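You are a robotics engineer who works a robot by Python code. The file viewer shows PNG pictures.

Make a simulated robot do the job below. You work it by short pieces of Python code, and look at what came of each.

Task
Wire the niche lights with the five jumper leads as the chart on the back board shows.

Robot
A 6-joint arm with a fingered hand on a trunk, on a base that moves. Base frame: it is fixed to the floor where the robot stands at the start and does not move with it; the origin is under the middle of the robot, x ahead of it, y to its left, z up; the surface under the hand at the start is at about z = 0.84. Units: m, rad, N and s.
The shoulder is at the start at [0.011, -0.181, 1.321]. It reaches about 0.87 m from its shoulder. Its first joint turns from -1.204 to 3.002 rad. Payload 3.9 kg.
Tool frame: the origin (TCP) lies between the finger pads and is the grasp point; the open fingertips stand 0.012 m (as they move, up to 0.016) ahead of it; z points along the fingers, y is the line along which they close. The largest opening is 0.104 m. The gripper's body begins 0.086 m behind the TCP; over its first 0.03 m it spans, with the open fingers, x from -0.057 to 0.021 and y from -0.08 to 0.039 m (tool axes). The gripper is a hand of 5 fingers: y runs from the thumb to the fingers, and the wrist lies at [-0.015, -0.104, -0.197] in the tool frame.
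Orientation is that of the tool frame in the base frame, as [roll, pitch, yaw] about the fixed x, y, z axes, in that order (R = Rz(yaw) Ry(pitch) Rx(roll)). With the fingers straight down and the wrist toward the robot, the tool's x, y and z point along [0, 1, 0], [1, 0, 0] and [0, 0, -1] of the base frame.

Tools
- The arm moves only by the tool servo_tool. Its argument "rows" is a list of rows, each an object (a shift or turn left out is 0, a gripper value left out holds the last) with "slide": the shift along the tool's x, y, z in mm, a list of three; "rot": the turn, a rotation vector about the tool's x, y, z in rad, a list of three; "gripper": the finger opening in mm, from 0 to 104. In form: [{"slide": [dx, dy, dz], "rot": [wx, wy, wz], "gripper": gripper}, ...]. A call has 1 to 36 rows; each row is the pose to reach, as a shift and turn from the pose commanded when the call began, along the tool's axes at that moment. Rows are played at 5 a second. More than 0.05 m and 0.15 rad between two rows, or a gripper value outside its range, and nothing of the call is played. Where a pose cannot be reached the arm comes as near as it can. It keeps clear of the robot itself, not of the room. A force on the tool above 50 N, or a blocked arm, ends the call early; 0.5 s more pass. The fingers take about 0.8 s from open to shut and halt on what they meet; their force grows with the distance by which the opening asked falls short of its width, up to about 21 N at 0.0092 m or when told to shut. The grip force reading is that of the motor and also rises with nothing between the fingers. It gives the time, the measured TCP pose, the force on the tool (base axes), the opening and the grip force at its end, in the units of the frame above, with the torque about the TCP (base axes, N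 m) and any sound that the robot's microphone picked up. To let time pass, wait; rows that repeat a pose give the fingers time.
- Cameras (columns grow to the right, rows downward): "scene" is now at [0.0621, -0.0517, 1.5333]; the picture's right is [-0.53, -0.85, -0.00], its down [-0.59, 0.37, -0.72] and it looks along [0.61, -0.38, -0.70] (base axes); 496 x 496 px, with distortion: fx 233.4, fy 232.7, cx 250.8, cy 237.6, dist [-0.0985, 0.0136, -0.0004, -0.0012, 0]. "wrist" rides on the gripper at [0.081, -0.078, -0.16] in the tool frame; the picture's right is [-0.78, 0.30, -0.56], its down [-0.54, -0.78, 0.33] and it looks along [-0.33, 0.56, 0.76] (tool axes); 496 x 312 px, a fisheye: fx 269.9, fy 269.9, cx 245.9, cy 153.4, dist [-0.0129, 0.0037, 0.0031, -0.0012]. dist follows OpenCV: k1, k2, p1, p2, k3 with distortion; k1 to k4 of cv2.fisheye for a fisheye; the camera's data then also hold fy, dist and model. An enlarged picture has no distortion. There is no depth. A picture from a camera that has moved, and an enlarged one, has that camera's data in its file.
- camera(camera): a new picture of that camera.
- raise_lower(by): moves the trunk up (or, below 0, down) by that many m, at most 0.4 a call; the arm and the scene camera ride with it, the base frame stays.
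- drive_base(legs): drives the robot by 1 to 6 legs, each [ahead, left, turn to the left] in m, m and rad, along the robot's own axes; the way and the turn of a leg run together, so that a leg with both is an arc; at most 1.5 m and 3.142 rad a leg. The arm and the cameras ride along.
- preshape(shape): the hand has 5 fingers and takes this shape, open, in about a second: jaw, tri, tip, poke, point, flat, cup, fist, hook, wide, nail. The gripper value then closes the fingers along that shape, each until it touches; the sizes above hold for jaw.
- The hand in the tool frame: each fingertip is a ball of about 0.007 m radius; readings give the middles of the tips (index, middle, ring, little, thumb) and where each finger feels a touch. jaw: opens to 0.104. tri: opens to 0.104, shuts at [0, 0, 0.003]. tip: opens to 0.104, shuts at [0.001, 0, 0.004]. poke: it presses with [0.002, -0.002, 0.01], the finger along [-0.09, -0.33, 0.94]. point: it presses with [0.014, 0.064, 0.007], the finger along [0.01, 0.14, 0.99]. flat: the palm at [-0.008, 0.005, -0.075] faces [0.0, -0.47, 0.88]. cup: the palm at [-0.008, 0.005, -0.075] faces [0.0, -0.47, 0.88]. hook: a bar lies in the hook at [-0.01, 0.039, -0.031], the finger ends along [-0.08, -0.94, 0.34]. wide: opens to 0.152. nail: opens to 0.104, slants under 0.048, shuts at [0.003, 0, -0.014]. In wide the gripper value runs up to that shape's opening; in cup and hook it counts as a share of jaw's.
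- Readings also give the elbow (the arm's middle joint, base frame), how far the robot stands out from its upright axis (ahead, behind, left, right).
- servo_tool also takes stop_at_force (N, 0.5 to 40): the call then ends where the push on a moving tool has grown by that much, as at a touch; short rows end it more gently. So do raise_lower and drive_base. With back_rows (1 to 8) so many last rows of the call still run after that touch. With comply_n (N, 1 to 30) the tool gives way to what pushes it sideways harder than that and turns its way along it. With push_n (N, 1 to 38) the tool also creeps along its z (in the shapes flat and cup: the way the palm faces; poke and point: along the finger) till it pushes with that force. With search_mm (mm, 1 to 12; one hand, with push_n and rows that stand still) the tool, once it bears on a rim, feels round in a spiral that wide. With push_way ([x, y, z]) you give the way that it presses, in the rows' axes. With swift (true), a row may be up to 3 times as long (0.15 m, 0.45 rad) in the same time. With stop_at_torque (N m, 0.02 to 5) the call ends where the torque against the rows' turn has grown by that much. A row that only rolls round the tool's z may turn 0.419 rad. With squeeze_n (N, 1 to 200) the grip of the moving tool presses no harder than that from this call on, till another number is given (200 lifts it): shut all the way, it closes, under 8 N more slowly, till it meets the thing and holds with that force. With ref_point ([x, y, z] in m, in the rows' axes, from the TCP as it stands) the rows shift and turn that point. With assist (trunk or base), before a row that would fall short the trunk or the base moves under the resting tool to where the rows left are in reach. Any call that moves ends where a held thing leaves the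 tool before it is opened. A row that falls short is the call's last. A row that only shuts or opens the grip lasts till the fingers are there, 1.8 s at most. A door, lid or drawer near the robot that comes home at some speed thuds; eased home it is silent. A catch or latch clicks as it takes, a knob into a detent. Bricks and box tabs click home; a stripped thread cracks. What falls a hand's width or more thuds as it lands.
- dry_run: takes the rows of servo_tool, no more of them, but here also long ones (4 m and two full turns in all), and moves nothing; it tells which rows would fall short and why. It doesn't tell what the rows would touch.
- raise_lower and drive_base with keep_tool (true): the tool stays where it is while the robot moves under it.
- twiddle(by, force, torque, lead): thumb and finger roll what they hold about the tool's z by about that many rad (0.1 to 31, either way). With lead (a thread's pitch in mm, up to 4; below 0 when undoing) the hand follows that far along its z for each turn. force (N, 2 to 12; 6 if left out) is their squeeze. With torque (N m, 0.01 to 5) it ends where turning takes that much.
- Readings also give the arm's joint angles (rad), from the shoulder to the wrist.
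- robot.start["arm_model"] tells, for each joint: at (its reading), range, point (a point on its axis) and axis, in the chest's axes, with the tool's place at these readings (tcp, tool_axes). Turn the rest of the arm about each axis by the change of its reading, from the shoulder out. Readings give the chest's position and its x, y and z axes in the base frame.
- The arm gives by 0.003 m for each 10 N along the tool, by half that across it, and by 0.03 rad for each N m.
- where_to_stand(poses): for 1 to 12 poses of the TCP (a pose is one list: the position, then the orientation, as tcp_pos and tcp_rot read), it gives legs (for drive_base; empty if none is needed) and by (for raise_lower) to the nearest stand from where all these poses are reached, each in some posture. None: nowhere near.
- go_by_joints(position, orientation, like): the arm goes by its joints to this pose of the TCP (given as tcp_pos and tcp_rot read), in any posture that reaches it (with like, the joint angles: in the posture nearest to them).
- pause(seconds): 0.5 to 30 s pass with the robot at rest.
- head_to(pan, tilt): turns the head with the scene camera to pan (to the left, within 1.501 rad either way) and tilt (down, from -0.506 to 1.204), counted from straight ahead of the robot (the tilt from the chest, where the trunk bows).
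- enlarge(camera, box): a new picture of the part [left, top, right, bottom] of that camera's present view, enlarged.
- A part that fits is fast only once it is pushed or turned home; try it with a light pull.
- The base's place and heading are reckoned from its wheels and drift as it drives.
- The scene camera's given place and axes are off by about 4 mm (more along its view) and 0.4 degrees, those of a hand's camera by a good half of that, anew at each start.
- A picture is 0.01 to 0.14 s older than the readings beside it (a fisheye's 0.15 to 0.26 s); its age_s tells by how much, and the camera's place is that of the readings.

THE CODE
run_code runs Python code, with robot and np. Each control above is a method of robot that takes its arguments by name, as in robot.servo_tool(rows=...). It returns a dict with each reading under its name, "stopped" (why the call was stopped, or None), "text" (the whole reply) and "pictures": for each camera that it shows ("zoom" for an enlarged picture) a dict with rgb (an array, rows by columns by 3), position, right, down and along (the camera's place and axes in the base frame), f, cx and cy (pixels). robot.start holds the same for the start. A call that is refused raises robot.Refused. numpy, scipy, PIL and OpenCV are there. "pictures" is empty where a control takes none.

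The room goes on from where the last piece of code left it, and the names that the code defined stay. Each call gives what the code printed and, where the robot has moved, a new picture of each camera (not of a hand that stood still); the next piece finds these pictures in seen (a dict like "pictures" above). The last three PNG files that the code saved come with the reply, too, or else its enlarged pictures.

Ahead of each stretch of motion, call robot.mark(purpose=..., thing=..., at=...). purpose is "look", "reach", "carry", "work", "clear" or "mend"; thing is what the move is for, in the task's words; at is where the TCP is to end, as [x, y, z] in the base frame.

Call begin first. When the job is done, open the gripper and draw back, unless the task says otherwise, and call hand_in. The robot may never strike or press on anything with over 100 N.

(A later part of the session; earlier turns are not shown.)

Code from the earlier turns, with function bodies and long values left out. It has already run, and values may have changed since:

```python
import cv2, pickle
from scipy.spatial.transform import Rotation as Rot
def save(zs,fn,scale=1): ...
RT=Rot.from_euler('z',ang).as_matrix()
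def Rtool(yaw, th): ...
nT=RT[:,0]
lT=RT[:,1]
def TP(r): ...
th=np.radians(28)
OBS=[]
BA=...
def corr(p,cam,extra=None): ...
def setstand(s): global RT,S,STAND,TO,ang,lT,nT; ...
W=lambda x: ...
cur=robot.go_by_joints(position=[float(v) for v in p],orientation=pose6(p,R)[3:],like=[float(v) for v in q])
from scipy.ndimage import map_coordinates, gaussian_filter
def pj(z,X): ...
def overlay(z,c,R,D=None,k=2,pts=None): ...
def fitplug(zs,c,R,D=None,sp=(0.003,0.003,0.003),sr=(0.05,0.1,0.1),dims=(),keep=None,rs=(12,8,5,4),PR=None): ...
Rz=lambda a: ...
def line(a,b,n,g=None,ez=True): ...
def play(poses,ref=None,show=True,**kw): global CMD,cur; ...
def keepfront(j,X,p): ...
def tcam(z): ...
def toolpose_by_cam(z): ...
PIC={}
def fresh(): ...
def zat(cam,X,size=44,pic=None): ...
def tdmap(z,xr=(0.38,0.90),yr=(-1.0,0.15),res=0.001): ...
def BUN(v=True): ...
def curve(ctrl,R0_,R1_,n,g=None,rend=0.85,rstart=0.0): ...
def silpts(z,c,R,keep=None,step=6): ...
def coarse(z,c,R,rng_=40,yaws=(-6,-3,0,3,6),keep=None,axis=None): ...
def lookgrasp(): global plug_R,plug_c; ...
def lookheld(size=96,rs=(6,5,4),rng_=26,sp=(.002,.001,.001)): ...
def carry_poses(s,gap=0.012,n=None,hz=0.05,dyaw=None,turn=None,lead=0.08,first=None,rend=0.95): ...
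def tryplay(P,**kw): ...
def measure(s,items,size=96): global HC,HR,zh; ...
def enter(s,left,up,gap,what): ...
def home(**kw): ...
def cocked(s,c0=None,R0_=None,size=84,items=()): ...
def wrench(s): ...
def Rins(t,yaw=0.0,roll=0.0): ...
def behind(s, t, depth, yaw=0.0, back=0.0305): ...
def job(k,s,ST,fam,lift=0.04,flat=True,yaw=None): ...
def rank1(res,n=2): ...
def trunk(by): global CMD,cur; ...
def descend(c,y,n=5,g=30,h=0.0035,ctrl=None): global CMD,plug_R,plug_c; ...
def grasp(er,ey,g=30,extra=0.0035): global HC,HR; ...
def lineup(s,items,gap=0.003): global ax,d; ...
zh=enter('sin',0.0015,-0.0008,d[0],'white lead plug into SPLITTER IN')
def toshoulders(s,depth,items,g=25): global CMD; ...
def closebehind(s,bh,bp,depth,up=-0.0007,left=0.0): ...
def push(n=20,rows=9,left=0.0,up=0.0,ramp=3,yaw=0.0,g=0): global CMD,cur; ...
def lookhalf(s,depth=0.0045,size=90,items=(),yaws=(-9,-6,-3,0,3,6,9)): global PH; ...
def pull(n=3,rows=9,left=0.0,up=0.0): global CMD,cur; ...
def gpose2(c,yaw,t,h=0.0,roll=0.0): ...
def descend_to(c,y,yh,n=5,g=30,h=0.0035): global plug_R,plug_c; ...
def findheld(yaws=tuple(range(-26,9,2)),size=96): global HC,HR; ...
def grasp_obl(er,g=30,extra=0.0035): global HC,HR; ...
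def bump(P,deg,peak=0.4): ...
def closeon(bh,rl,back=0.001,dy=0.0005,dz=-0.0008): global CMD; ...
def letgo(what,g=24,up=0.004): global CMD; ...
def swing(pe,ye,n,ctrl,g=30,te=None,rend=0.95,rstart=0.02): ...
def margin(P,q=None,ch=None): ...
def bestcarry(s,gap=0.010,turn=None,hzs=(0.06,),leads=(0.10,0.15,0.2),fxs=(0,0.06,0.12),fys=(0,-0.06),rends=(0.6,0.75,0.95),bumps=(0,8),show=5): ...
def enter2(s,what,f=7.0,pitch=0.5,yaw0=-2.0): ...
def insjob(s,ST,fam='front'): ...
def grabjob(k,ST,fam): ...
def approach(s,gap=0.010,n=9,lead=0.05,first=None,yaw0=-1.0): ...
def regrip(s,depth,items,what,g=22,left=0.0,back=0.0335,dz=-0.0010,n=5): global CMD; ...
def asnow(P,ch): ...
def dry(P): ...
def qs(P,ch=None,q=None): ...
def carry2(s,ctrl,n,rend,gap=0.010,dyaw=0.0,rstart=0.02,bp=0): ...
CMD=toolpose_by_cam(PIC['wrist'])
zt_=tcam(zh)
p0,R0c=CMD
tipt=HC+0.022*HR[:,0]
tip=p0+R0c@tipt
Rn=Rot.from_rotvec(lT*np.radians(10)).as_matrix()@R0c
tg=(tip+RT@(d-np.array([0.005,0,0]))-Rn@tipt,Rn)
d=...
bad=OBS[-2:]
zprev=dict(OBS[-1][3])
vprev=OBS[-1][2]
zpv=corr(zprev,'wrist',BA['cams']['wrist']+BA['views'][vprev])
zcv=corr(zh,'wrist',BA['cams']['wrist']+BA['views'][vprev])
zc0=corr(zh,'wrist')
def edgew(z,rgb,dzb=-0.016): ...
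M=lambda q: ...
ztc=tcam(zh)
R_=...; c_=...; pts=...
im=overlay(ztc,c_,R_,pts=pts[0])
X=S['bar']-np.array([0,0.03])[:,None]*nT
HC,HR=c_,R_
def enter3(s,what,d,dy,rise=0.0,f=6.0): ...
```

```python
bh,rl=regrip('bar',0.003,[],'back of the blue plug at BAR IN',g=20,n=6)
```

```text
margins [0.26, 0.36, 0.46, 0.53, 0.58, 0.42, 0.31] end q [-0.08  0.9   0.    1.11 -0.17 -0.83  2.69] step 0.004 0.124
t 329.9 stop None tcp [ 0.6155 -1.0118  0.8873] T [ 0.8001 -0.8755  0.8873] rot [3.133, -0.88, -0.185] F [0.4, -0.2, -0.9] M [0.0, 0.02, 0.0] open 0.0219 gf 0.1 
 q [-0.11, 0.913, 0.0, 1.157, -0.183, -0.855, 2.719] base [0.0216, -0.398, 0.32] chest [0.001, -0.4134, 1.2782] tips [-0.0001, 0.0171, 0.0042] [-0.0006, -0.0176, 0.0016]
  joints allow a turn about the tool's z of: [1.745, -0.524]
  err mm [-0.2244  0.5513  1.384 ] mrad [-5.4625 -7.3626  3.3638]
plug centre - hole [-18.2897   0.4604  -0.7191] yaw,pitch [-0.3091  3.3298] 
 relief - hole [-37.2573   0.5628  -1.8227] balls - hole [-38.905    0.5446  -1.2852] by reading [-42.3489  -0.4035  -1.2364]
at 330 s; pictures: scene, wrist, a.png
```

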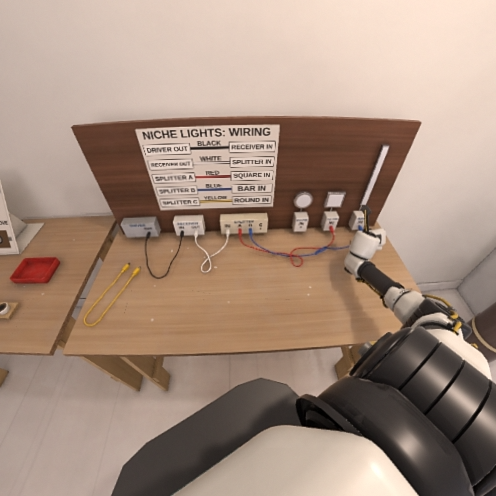

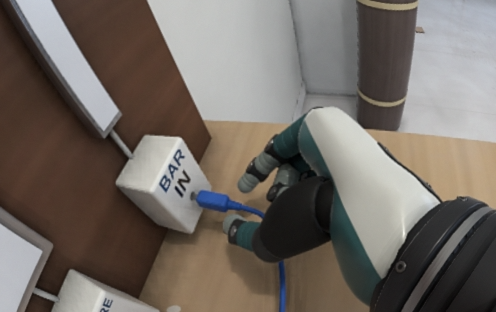

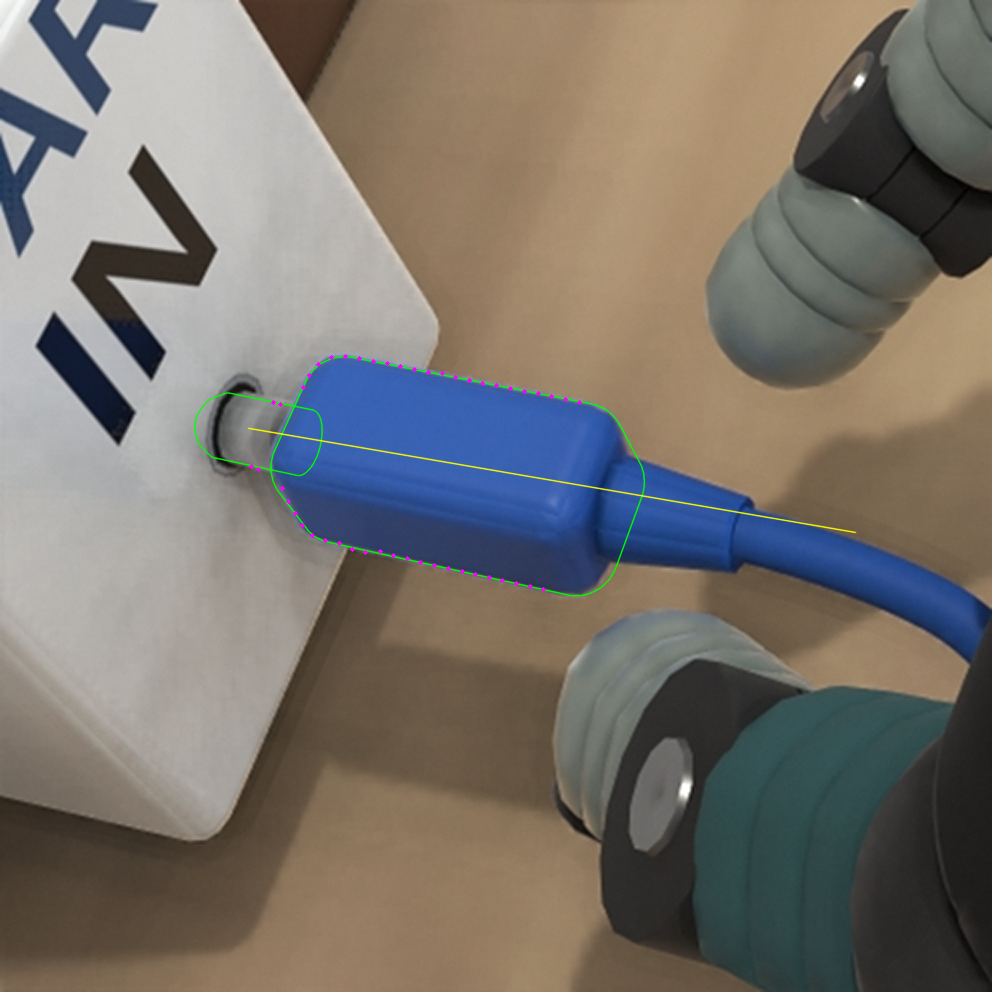

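```python
sn=False
closeon(bh,rl,dy=0.0002,dz=-0.0007)
sep=cur['fingertips'][0][1]-cur['fingertips'][4][1]; print('sep',sep)
if 0.0115<sep<0.0185:
    robot.mark(purpose='work',thing='blue lead plug into BAR IN',at=[float(v) for v in CMD[0]+0.009*nT])
    sn=push(26,10,left=0.006,up=0.004,ramp=6); print(sn); wrench('bar')
bh,rl=lookhalf('bar',0.009 if sn else 0.003)
```

```text
shift [ 0.6477  0.2182 -1.2375]
t 332.6 stop None tcp [ 0.6177 -1.0112  0.8866] T [ 0.8022 -0.8745  0.8866] rot [3.133, -0.88, -0.187] F [-1.5, 0.1, -0.4] M [0.0, 0.02, 0.02] open 0.0017 gf 5.0 
 q [-0.094, 0.906, 0.0, 1.143, -0.187, -0.85, 2.709] base [0.0216, -0.398, 0.32] chest [-0.0007, -0.4148, 1.2792] tips [0.0018, 0.0066, 0.0043] [0.0, -0.0082, 0.0029]
  mean force: [-1.07, 0.25, 0.34] | touch: [[0.0, 0.0027, 0.0058], -, -, -, [-0.0017, -0.0026, 0.0059]] | joints allow a turn about the tool's z of: [1.745, -0.524]
  err mm [0.597  0.7949 2.2332] mrad [ 0.6863 -0.0904 -1.4062]
sep 0.0148
t 334.8 stop None tcp [ 0.6268 -1.0114  0.89  ] T [ 0.8111 -0.8729  0.89  ] rot [3.126, -0.871, -0.196] F [-24.8, 1.9, 4.9] M [-0.05, 0.05, -0.15] open 0.0019 gf 4.8 
 q [0.007, 0.867, 0.0, 1.077, -0.202, -0.855, 2.63] base [0.0215, -0.398, 0.32] chest [-0.0053, -0.4125, 1.2787] tips [0.0009, 0.006, 0.0024] [-0.0007, -0.0059, 0.0019]
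  mean force: [-22.16, 0.66, 4.27] | touch: [[0.0033, 0.0059, 0.0067], -, -, -, [-0.0028, -0.0012, 0.0052]] | joints allow a turn about the tool's z of: [1.571, -0.698] | heard: snap
moved [8.9663 1.5668 3.4   ] F [-24.6982  -2.9406   4.9   ]
True
F [-24.7  -2.9   4.9] M about hole [-0.042  0.149  0.002]
plug centre - hole [-13.8383   0.4822  -0.8372] yaw,pitch [-1.5202  0.2712] 
 relief - hole [-32.8314   0.9863  -0.9271] balls - hole [-30.6026   2.8786   0.9832] by reading [-31.6436   1.8477   2.2748]
at 335 s; pictures: scene, wrist, a.png
```

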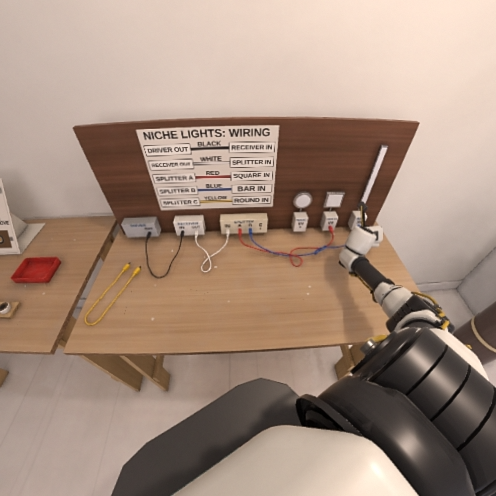

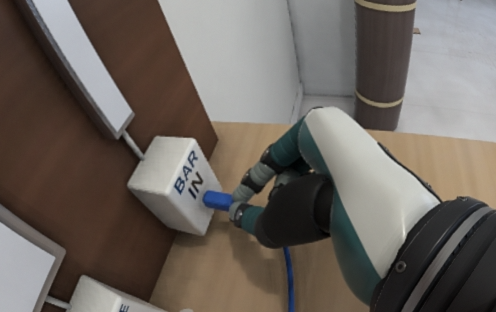

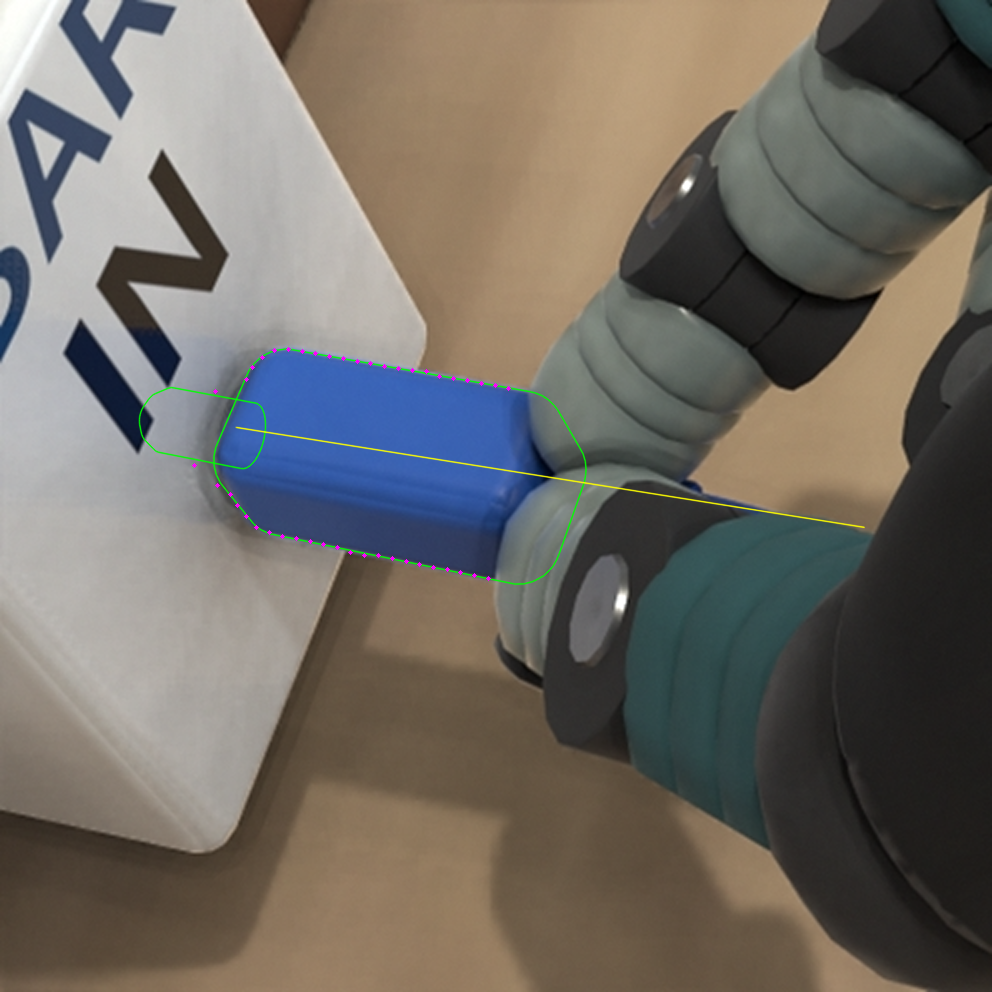

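```python
def release(what,left=0.0,up=-0.002):
    global CMD
    fresh(); CMD=toolpose_by_cam(PIC['wrist'])
    robot.mark(purpose='clear',thing=what,at=[float(v) for v in CMD[0]-0.008*nT+[0,0,0.003]])
    push(2.0,5,left=left,up=up,ramp=3)
    fresh(); p0,R0c=toolpose_by_cam(PIC['wrist']); CMD=(p0,R0c)
    play([(p0-0.0015*nT,R0c,10),(p0-0.003*nT,R0c,18),(p0-0.005*nT+[0,0,0.002],R0c,20)])
release('blue lead plug in BAR IN',left=-0.005,up=-0.003)
bh,rl=lookhalf('bar',0.009)
zy=zat('scene',W([0.69,-0.01,0.842]),44); save(zy,'b.png',1.5)
zt_=zat('scene',W([0.62,-0.45,0.84]),330)
save(tdmap(corr(zt_,'scene')),'c.png')
```

```text
t 336.0 stop None tcp [ 0.6236 -1.0114  0.8875] T [ 0.808  -0.8735  0.8875] rot [3.131, -0.88, -0.186] F [-3.4, 0.7, 3.7] M [-0.03, -0.03, -0.03] open 0.002 gf 5.3 
 q [-0.054, 0.892, 0.0, 1.114, -0.195, -0.841, 2.683] base [0.0218, -0.3981, 0.322] chest [0.0008, -0.414, 1.2779] tips [0.002, 0.0061, 0.0029] [0.0003, -0.0076, 0.0036]
  mean force: [-5.11, 1.05, 3.81] | touch: [[0.003, 0.0038, 0.0069], -, -, -, [-0.0021, -0.0017, 0.0066]] | joints allow a turn about the tool's z of: [1.745, -0.524]
moved [-3.1394 -0.6199 -2.5   ] F [-3.4712  0.028   3.7   ]
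t 337.0 stop None tcp [ 0.6198 -1.009   0.8885] T [ 0.8038 -0.8719  0.8885] rot [3.133, -0.879, -0.186] F [-0.1, 0.2, -0.5] M [-0.02, 0.0, 0.02] open 0.0223 gf 0.0 
 q [-0.089, 0.906, 0.0, 1.152, -0.185, -0.859, 2.702] base [0.0216, -0.3981, 0.322] chest [0.0003, -0.4145, 1.2791] tips [-0.0004, 0.017, 0.0041] [0.0003, -0.0181, 0.002]
  joints allow a turn about the tool's z of: [1.745, -0.524]
  err mm [0.9954 2.7069 0.5675] mrad [0.1997 0.4339 0.8754]
plug centre - hole [-14.4704  -0.5284  -0.8702] yaw,pitch [-2.149   0.4165] 
 relief - hole [-33.4566   0.184   -1.0083] balls - hole [-37.4435   2.9128  -0.0455] by reading [-38.3685   3.4759   0.0953]
at 337 s; pictures: scene, wrist, a.png, b.png, c.png
```

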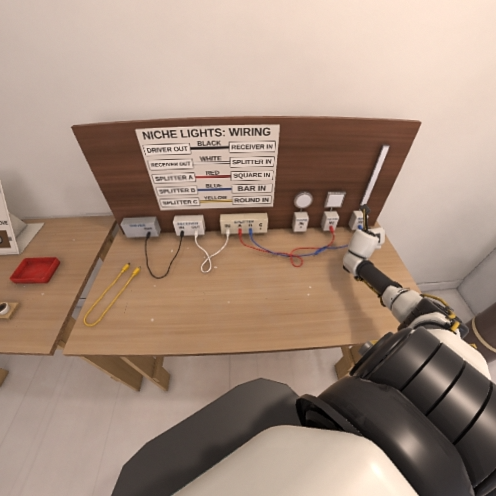

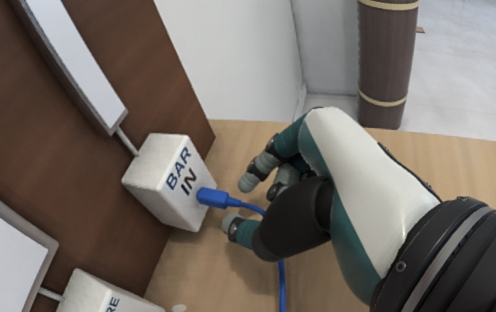

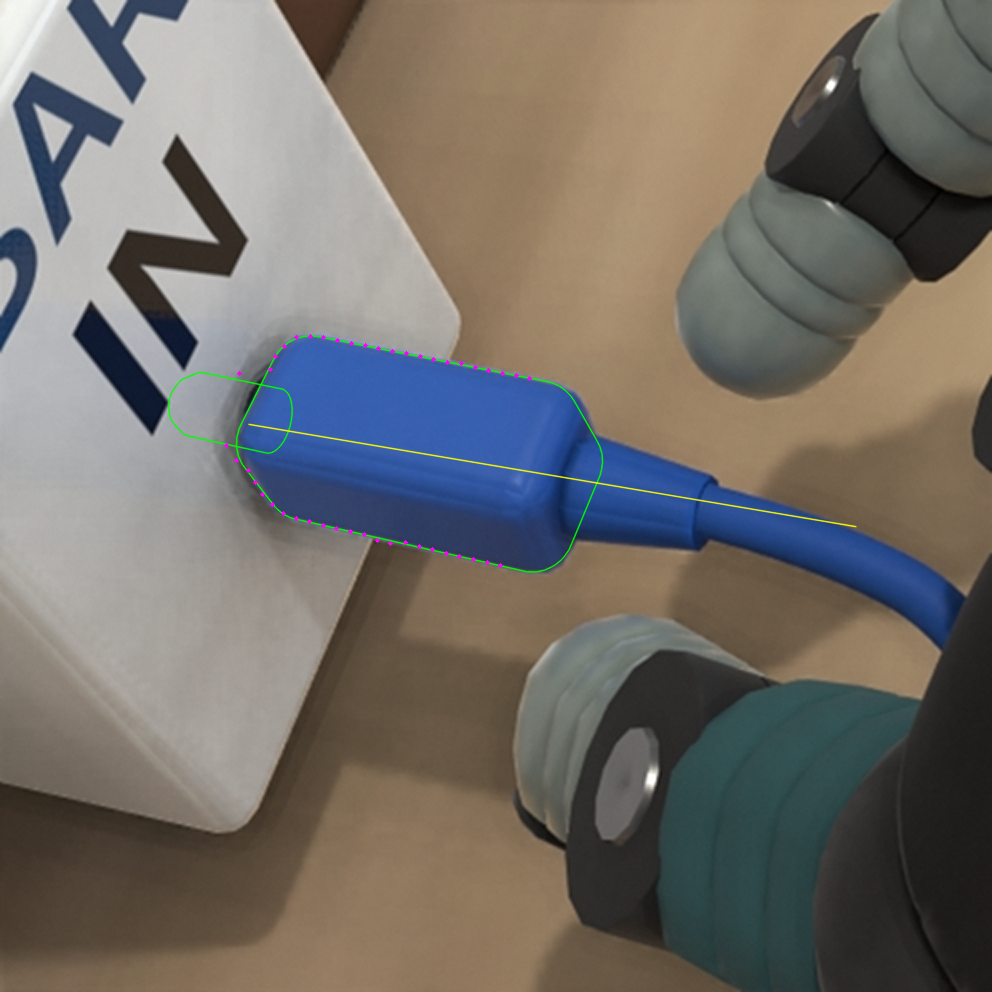

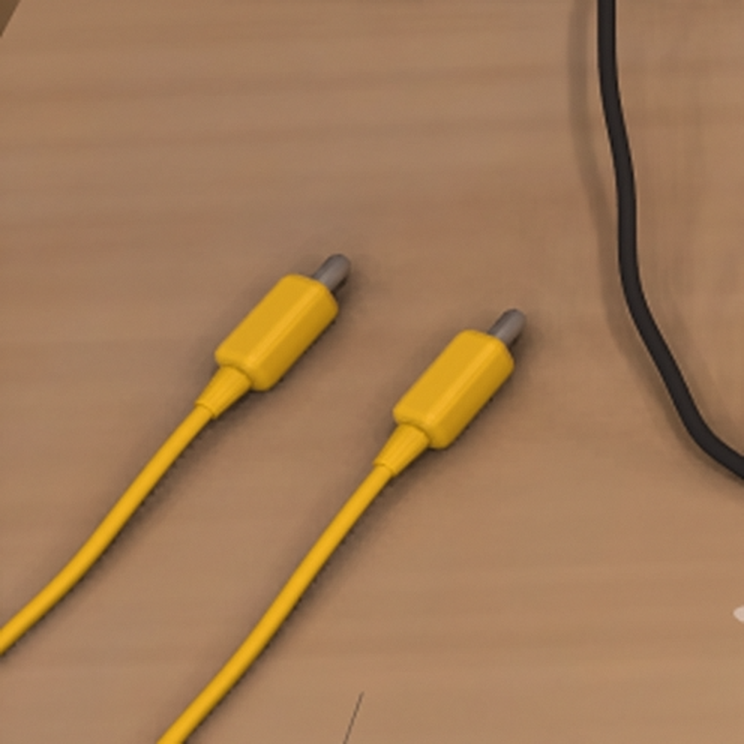

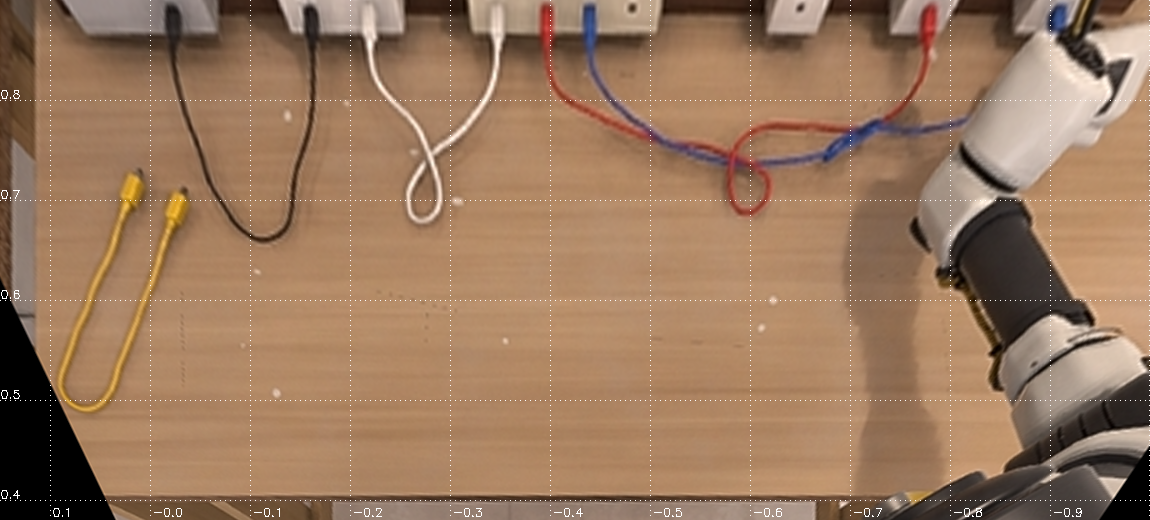

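```python
def hop(s,what,n=9,g=18,h=0.05,back0=0.0):
    global CMD
    fresh(); p0,R0c=toolpose_by_cam(PIC['wrist']); CMD=(p0,R0c)
    pe,Re=behind(s,np.radians(50),0.008,back=0.0345); pe=pe+[0,0,-0.0005]
    P=[]
    if back0: p0=p0-back0*nT; P=[(p0,R0c,g)]
    P+=curve([p0,p0+[0,0,h]-0.004*nT,pe+[0,0,h]-0.004*nT,pe],R0c,Re,n,g,0.8)
    robot.mark(purpose='reach',thing=what,at=[float(v) for v in pe])
    return tryplay(P)
def nudge(s,bh,rl,what,f=4.5,g=6):
    global CMD
    fresh(); p0,R0c=toolpose_by_cam(PIC['wrist']); CMD=(p0,R0c)
    e=rl-bh; e[0]=0; e[1]+=0.0003; e[2]+=0.0005; sh=RT@e; print('shift',e*1000)
    P=[(p0+sh*0.6,R0c,12),(p0+sh,R0c,g)]+[(p0+sh+x*nT,R0c,g) for x in np.arange(0.0015,0.0121,0.0015)]
    robot.mark(purpose='work',thing=what,at=[float(v) for v in p0+sh+0.004*nT])
    pb=TP(cur)[0]; play(P,stop_at_force=f); print('moved',RT.T@(TP(cur)[0]-pb)*1000,'F',RT.T@cur['wrist_force'])
    return lookhalf(s,0.009)
if hop('square','red lead plug in SQUARE IN'): bh,rl=lookhalf('square',0.008)
```

```text
margins [0.31, 0.3, 0.3, 0.33, 0.37, 0.4, 0.42, 0.42, 0.41] end q [ 0.06  0.68  0.    1.29 -0.36 -1.09  2.59] step 0.026 0.002
t 339.3 stop None tcp [ 0.6446 -0.8938  0.8882] T [ 0.8058 -0.7541  0.8882] rot [-3.136, -0.878, -0.201] F [-0.3, 0.4, -0.4] M [0.0, 0.02, 0.03] open 0.0177 gf 0.1 
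 q [0.052, 0.688, 0.0, 1.314, -0.354, -1.107, 2.59] base [0.0216, -0.3981, 0.32] chest [0.001, -0.4135, 1.2789] tips [-0.0005, 0.0164, 0.0036] [0.0001, -0.0162, 0.0031]
  joints allow a turn about the tool's z of: [0.873, -1.222]
  err mm [1.4637 1.8122 1.784 ] mrad [ 3.5673 -5.3461 -1.7398]
plug centre - hole [-14.6171  -0.3366  -0.5835] yaw,pitch [-1.5475  1.5436] 
 relief - hole [-33.6033   0.1764  -1.0953] balls - hole [-34.7959  -0.2535  -0.1436] by reading [-36.2223   0.5161  -0.5114]
at 339 s; pictures: scene, wrist, a.png
```

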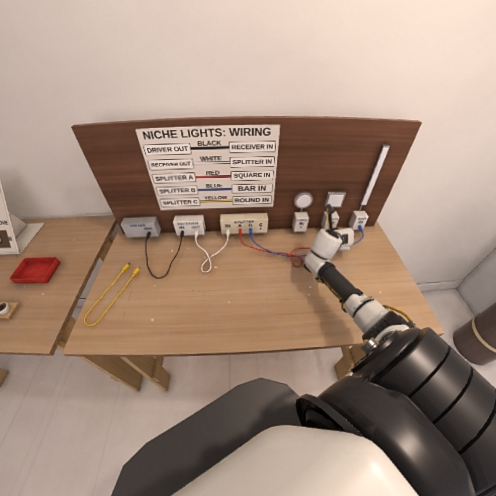

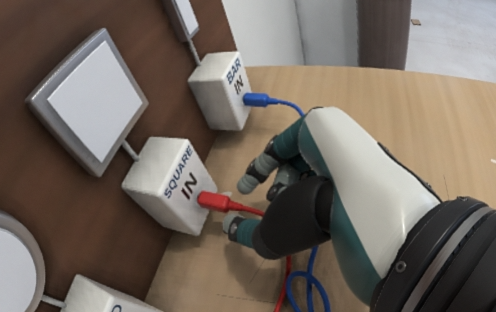

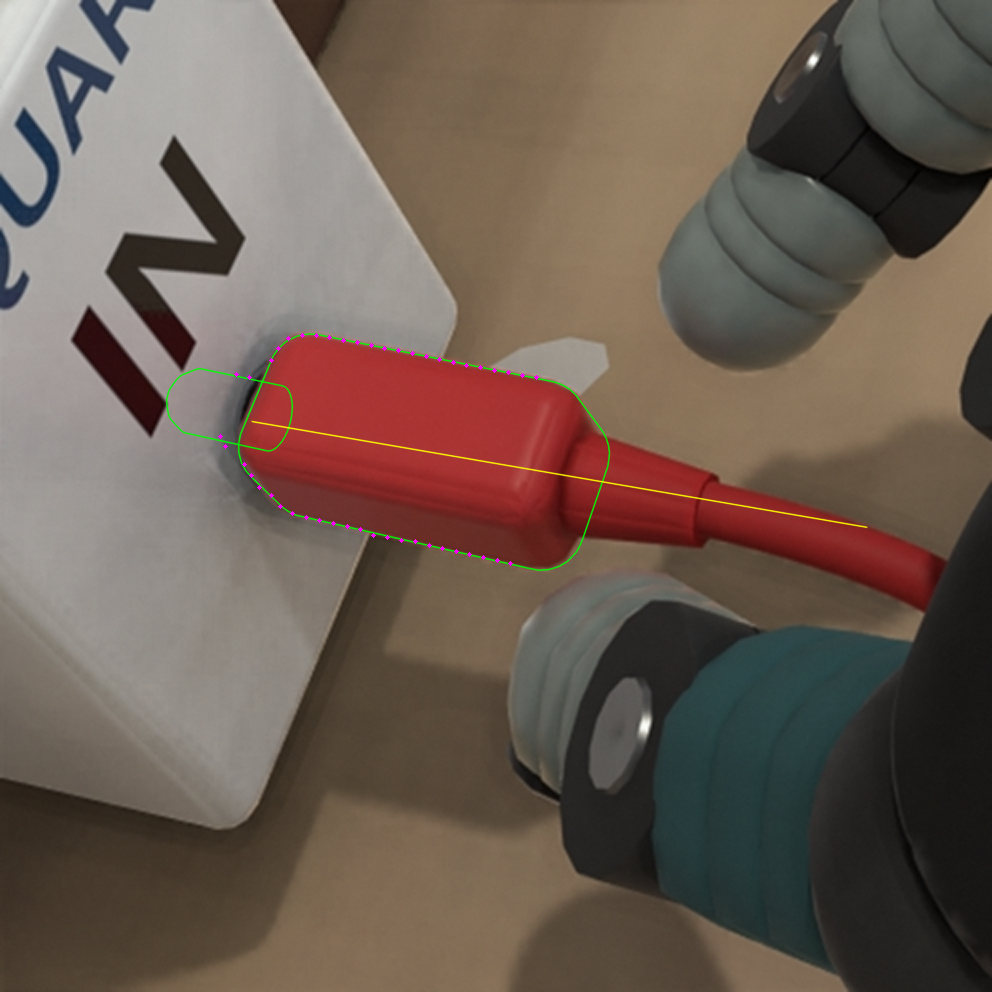

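```python
bh,rl=nudge('square',bh,rl,'red lead plug flush in SQUARE IN',f=5.5)
```

```text
shift [ 0.      0.7298 -0.4517]
t 341.8 stop stopped in row 7: the force on the tool changed by as much as was asked; the commanded pose now lies on the row's line, as far along as the tool got tcp [ 0.6473 -0.8955  0.8896] T [ 0.8088 -0.7552  0.8896] rot [-3.136, -0.878, -0.201] F [-2.2, 1.1, 1.2] M [-0.02, 0.01, 0.0] open 0.0056 gf 4.9 
 q [0.068, 0.684, 0.0, 1.3, -0.356, -1.101, 2.583] base [0.0216, -0.3981, 0.32] chest [0.0002, -0.4124, 1.2787] tips [0.0018, 0.0064, 0.0016] [0.0004, -0.0038, 0.0016]
  touch: [[0.0036, 0.0047, 0.0067], -, -, -, [-0.0029, -0.0008, 0.0049]] | joints allow a turn about the tool's z of: [0.873, -1.222] | stopped in row 7: the force on the tool changed by as much as was asked; the commanded pose now lies on the row's line, as far along as the tool got
  err mm [-8.242   0.2074  3.3119] mrad [-1.2385  0.4176 -1.6522]
moved [ 2.9782 -1.1447  1.4   ] F [-2.3714  0.6529  1.2   ]
plug centre - hole [-13.2884  -1.1638  -0.5794] yaw,pitch [0.7504 2.5147] 
 relief - hole [-32.2685  -1.4123  -1.413 ] balls - hole [-30.9924  -0.1258   1.2583] by reading [-33.7625  -1.8353   3.0023]
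at 342 s; pictures: scene, wrist, a.png
```

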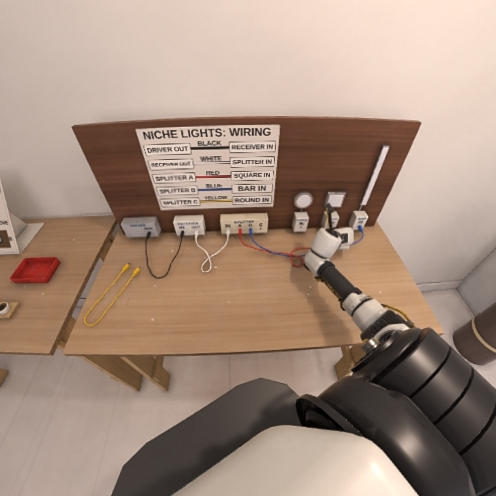

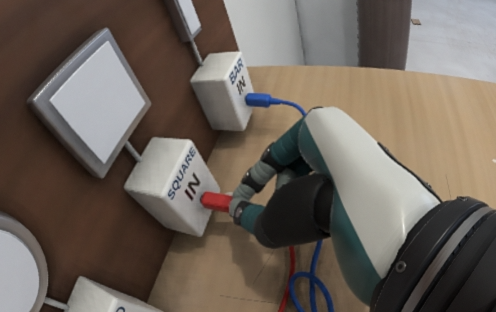

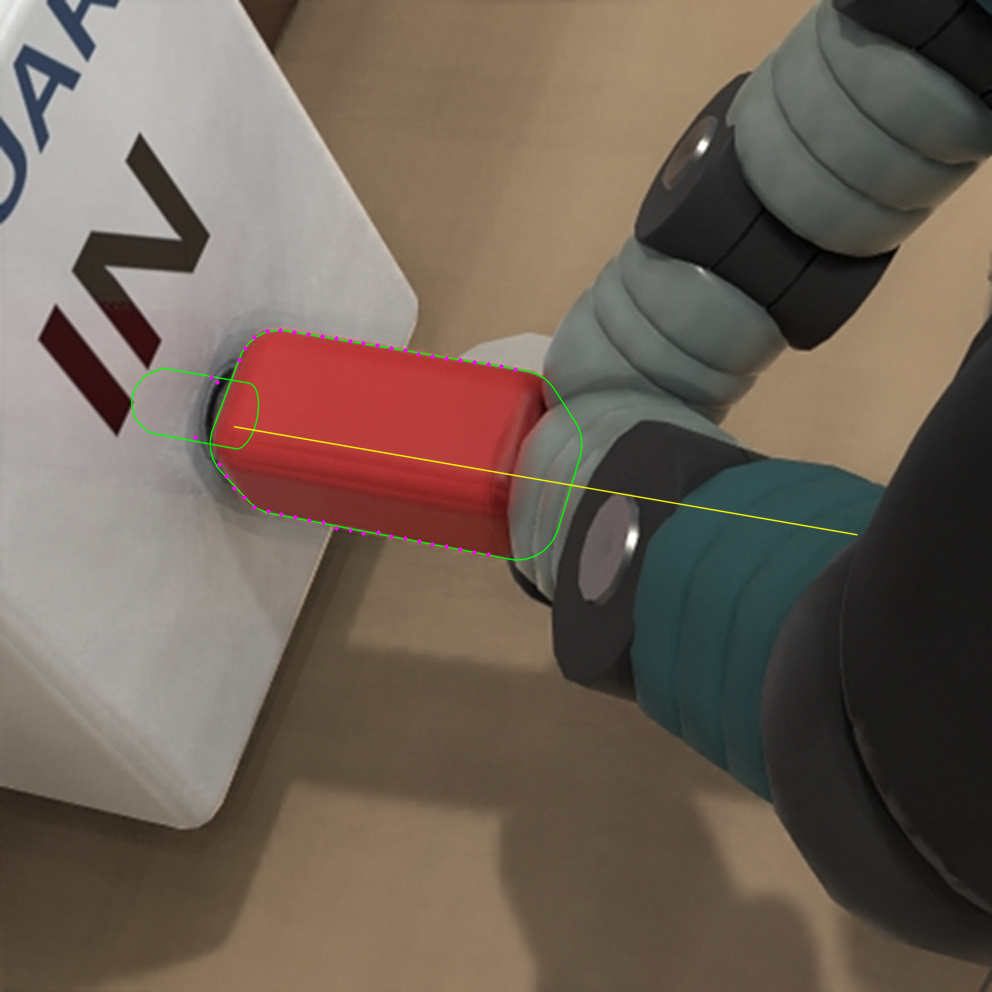

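```python
z0=zat('wrist',S['square']-0.006*nT,44)
fresh(); CMD=toolpose_by_cam(PIC['wrist'])
sn=push(24,8,left=0.0055,up=0.003,ramp=5); wrench('square')
bh,rl=lookhalf('square',0.009); z1=zat('wrist',S['square']-0.006*nT,44); save([z0,z1],'b.png')
```

```text
t 343.6 stop None tcp [ 0.6486 -0.8942  0.8931] T [ 0.8098 -0.7537  0.8931] rot [3.137, -0.867, -0.207] F [-24.7, 1.5, 5.0] M [-0.01, 0.13, -0.18] open 0.0028 gf 21.2 
 q [0.11, 0.665, 0.0, 1.267, -0.367, -1.114, 2.555] base [0.0215, -0.3981, 0.32] chest [-0.0053, -0.4124, 1.2784] tips [0.0022, 0.0064, 0.0032] [0.0006, -0.002, 0.0008]
  mean force: [-24.11, 1.07, 5.31] | touch: [[0.0017, 0.0057, 0.0086], -, -, -, [0.0007, -0.003, 0.0081]] | joints allow a turn about the tool's z of: [0.873, -1.222]
moved [1.0235 1.5272 3.5   ] F [-24.5226  -3.3136   5.    ]
F [-24.5  -3.3   5. ] M about hole [-0.011  0.17  -0.034]
plug centre - hole [-13.0823  -1.4785   0.2292] yaw,pitch [-0.5414  0.9904] 
 relief - hole [-32.0786  -1.299   -0.0992] balls - hole [-29.888    0.294    3.5695] by reading [-32.2742  -1.2435   6.4621]
at 344 s; pictures: scene, wrist, a.png, b.png
```

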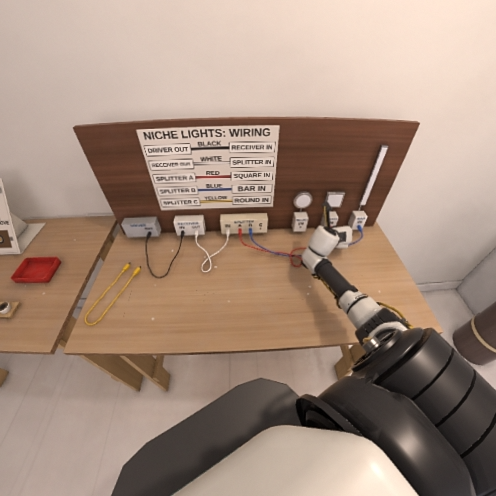

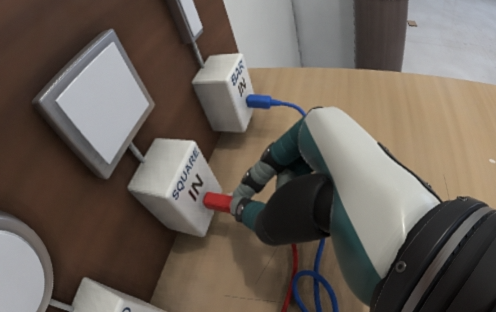

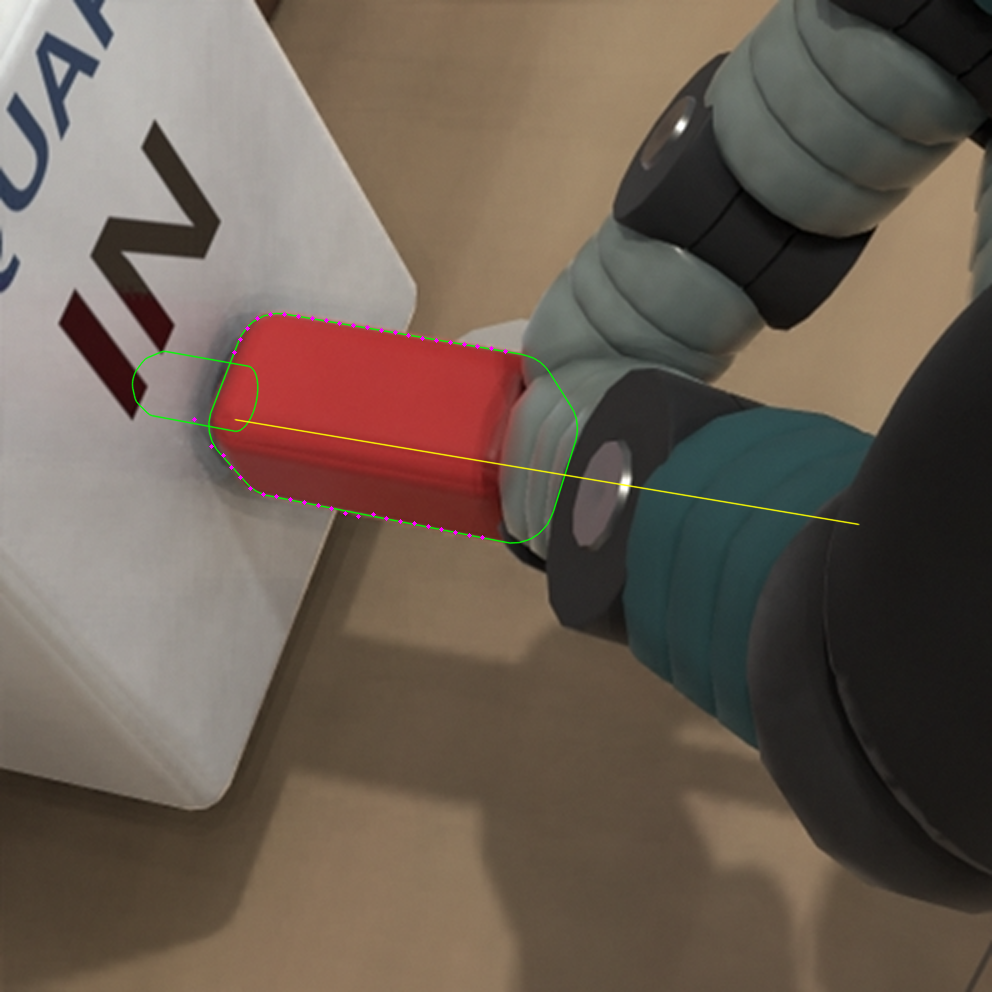

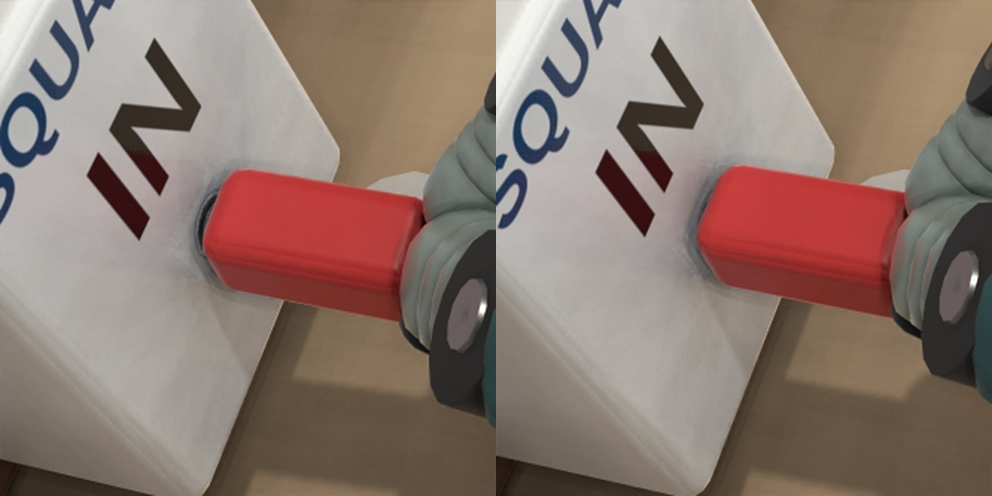

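```python
def release(what,left=0.0,up=-0.001,g=20):
    global CMD
    fresh(); CMD=toolpose_by_cam(PIC['wrist'])
    robot.mark(purpose='clear',thing=what,at=[float(v) for v in CMD[0]-0.008*nT+[0,0,0.003]])
    push(3.0,4,left=left,up=up,ramp=3)
    fresh(); p0,R0c=toolpose_by_cam(PIC['wrist']); CMD=(p0,R0c)
    play([(p0-0.001*nT,R0c,g-6),(p0-0.003*nT,R0c,g),(p0-0.005*nT+[0,0,0.002],R0c,g)])
release('red lead plug in SQUARE IN',left=-0.004,up=-0.001)
bh,rl=lookhalf('square',0.009); z2=zat('wrist',S['square']-0.006*nT,44); save([z0,z1,z2],'b.png')
```

```text
t 344.6 stop None tcp [ 0.6486 -0.8933  0.8911] T [ 0.8097 -0.7528  0.8911] rot [-3.135, -0.875, -0.204] F [-4.3, 1.0, 1.8] M [-0.02, -0.02, -0.09] open 0.0026 gf 20.8 
 q [0.072, 0.684, 0.0, 1.302, -0.354, -1.108, 2.578] base [0.0219, -0.398, 0.322] chest [-0.0005, -0.4129, 1.2783] tips [0.0022, 0.0064, 0.0032] [0.0006, -0.002, 0.0008]
  touch: [[0.0019, 0.0067, 0.0088], -, -, -, [0.0002, -0.0035, 0.008]] | joints allow a turn about the tool's z of: [0.873, -1.222]
moved [-0.1744  0.8829 -2.    ] F [-4.4123  0.148   1.8   ]
t 345.7 stop None tcp [ 0.6433 -0.8944  0.8922] T [ 0.8047 -0.7549  0.8922] rot [-3.135, -0.875, -0.202] F [-0.2, 0.0, -0.6] M [0.01, -0.01, 0.0] open 0.0217 gf 0.1 
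 q [0.049, 0.691, 0.0, 1.33, -0.347, -1.119, 2.587] base [0.0216, -0.3981, 0.32] chest [0.0013, -0.4135, 1.2783] tips [0.0006, 0.0181, 0.0041] [0.0004, -0.0189, 0.0022]
  joints allow a turn about the tool's z of: [0.873, -1.222]
  err mm [ 0.514  -0.6515 -0.1108] mrad [1.7541 1.8711 0.1261]
plug centre - hole [-12.6254  -0.7759  -0.1607] yaw,pitch [-0.4118  1.8498] 
 relief - hole [-31.615   -0.6394  -0.774 ] balls - hole [-34.0427   1.2322   3.6178] by reading [-37.0922   0.1732   4.1488]
at 346 s; pictures: scene, wrist, a.png, b.png
```

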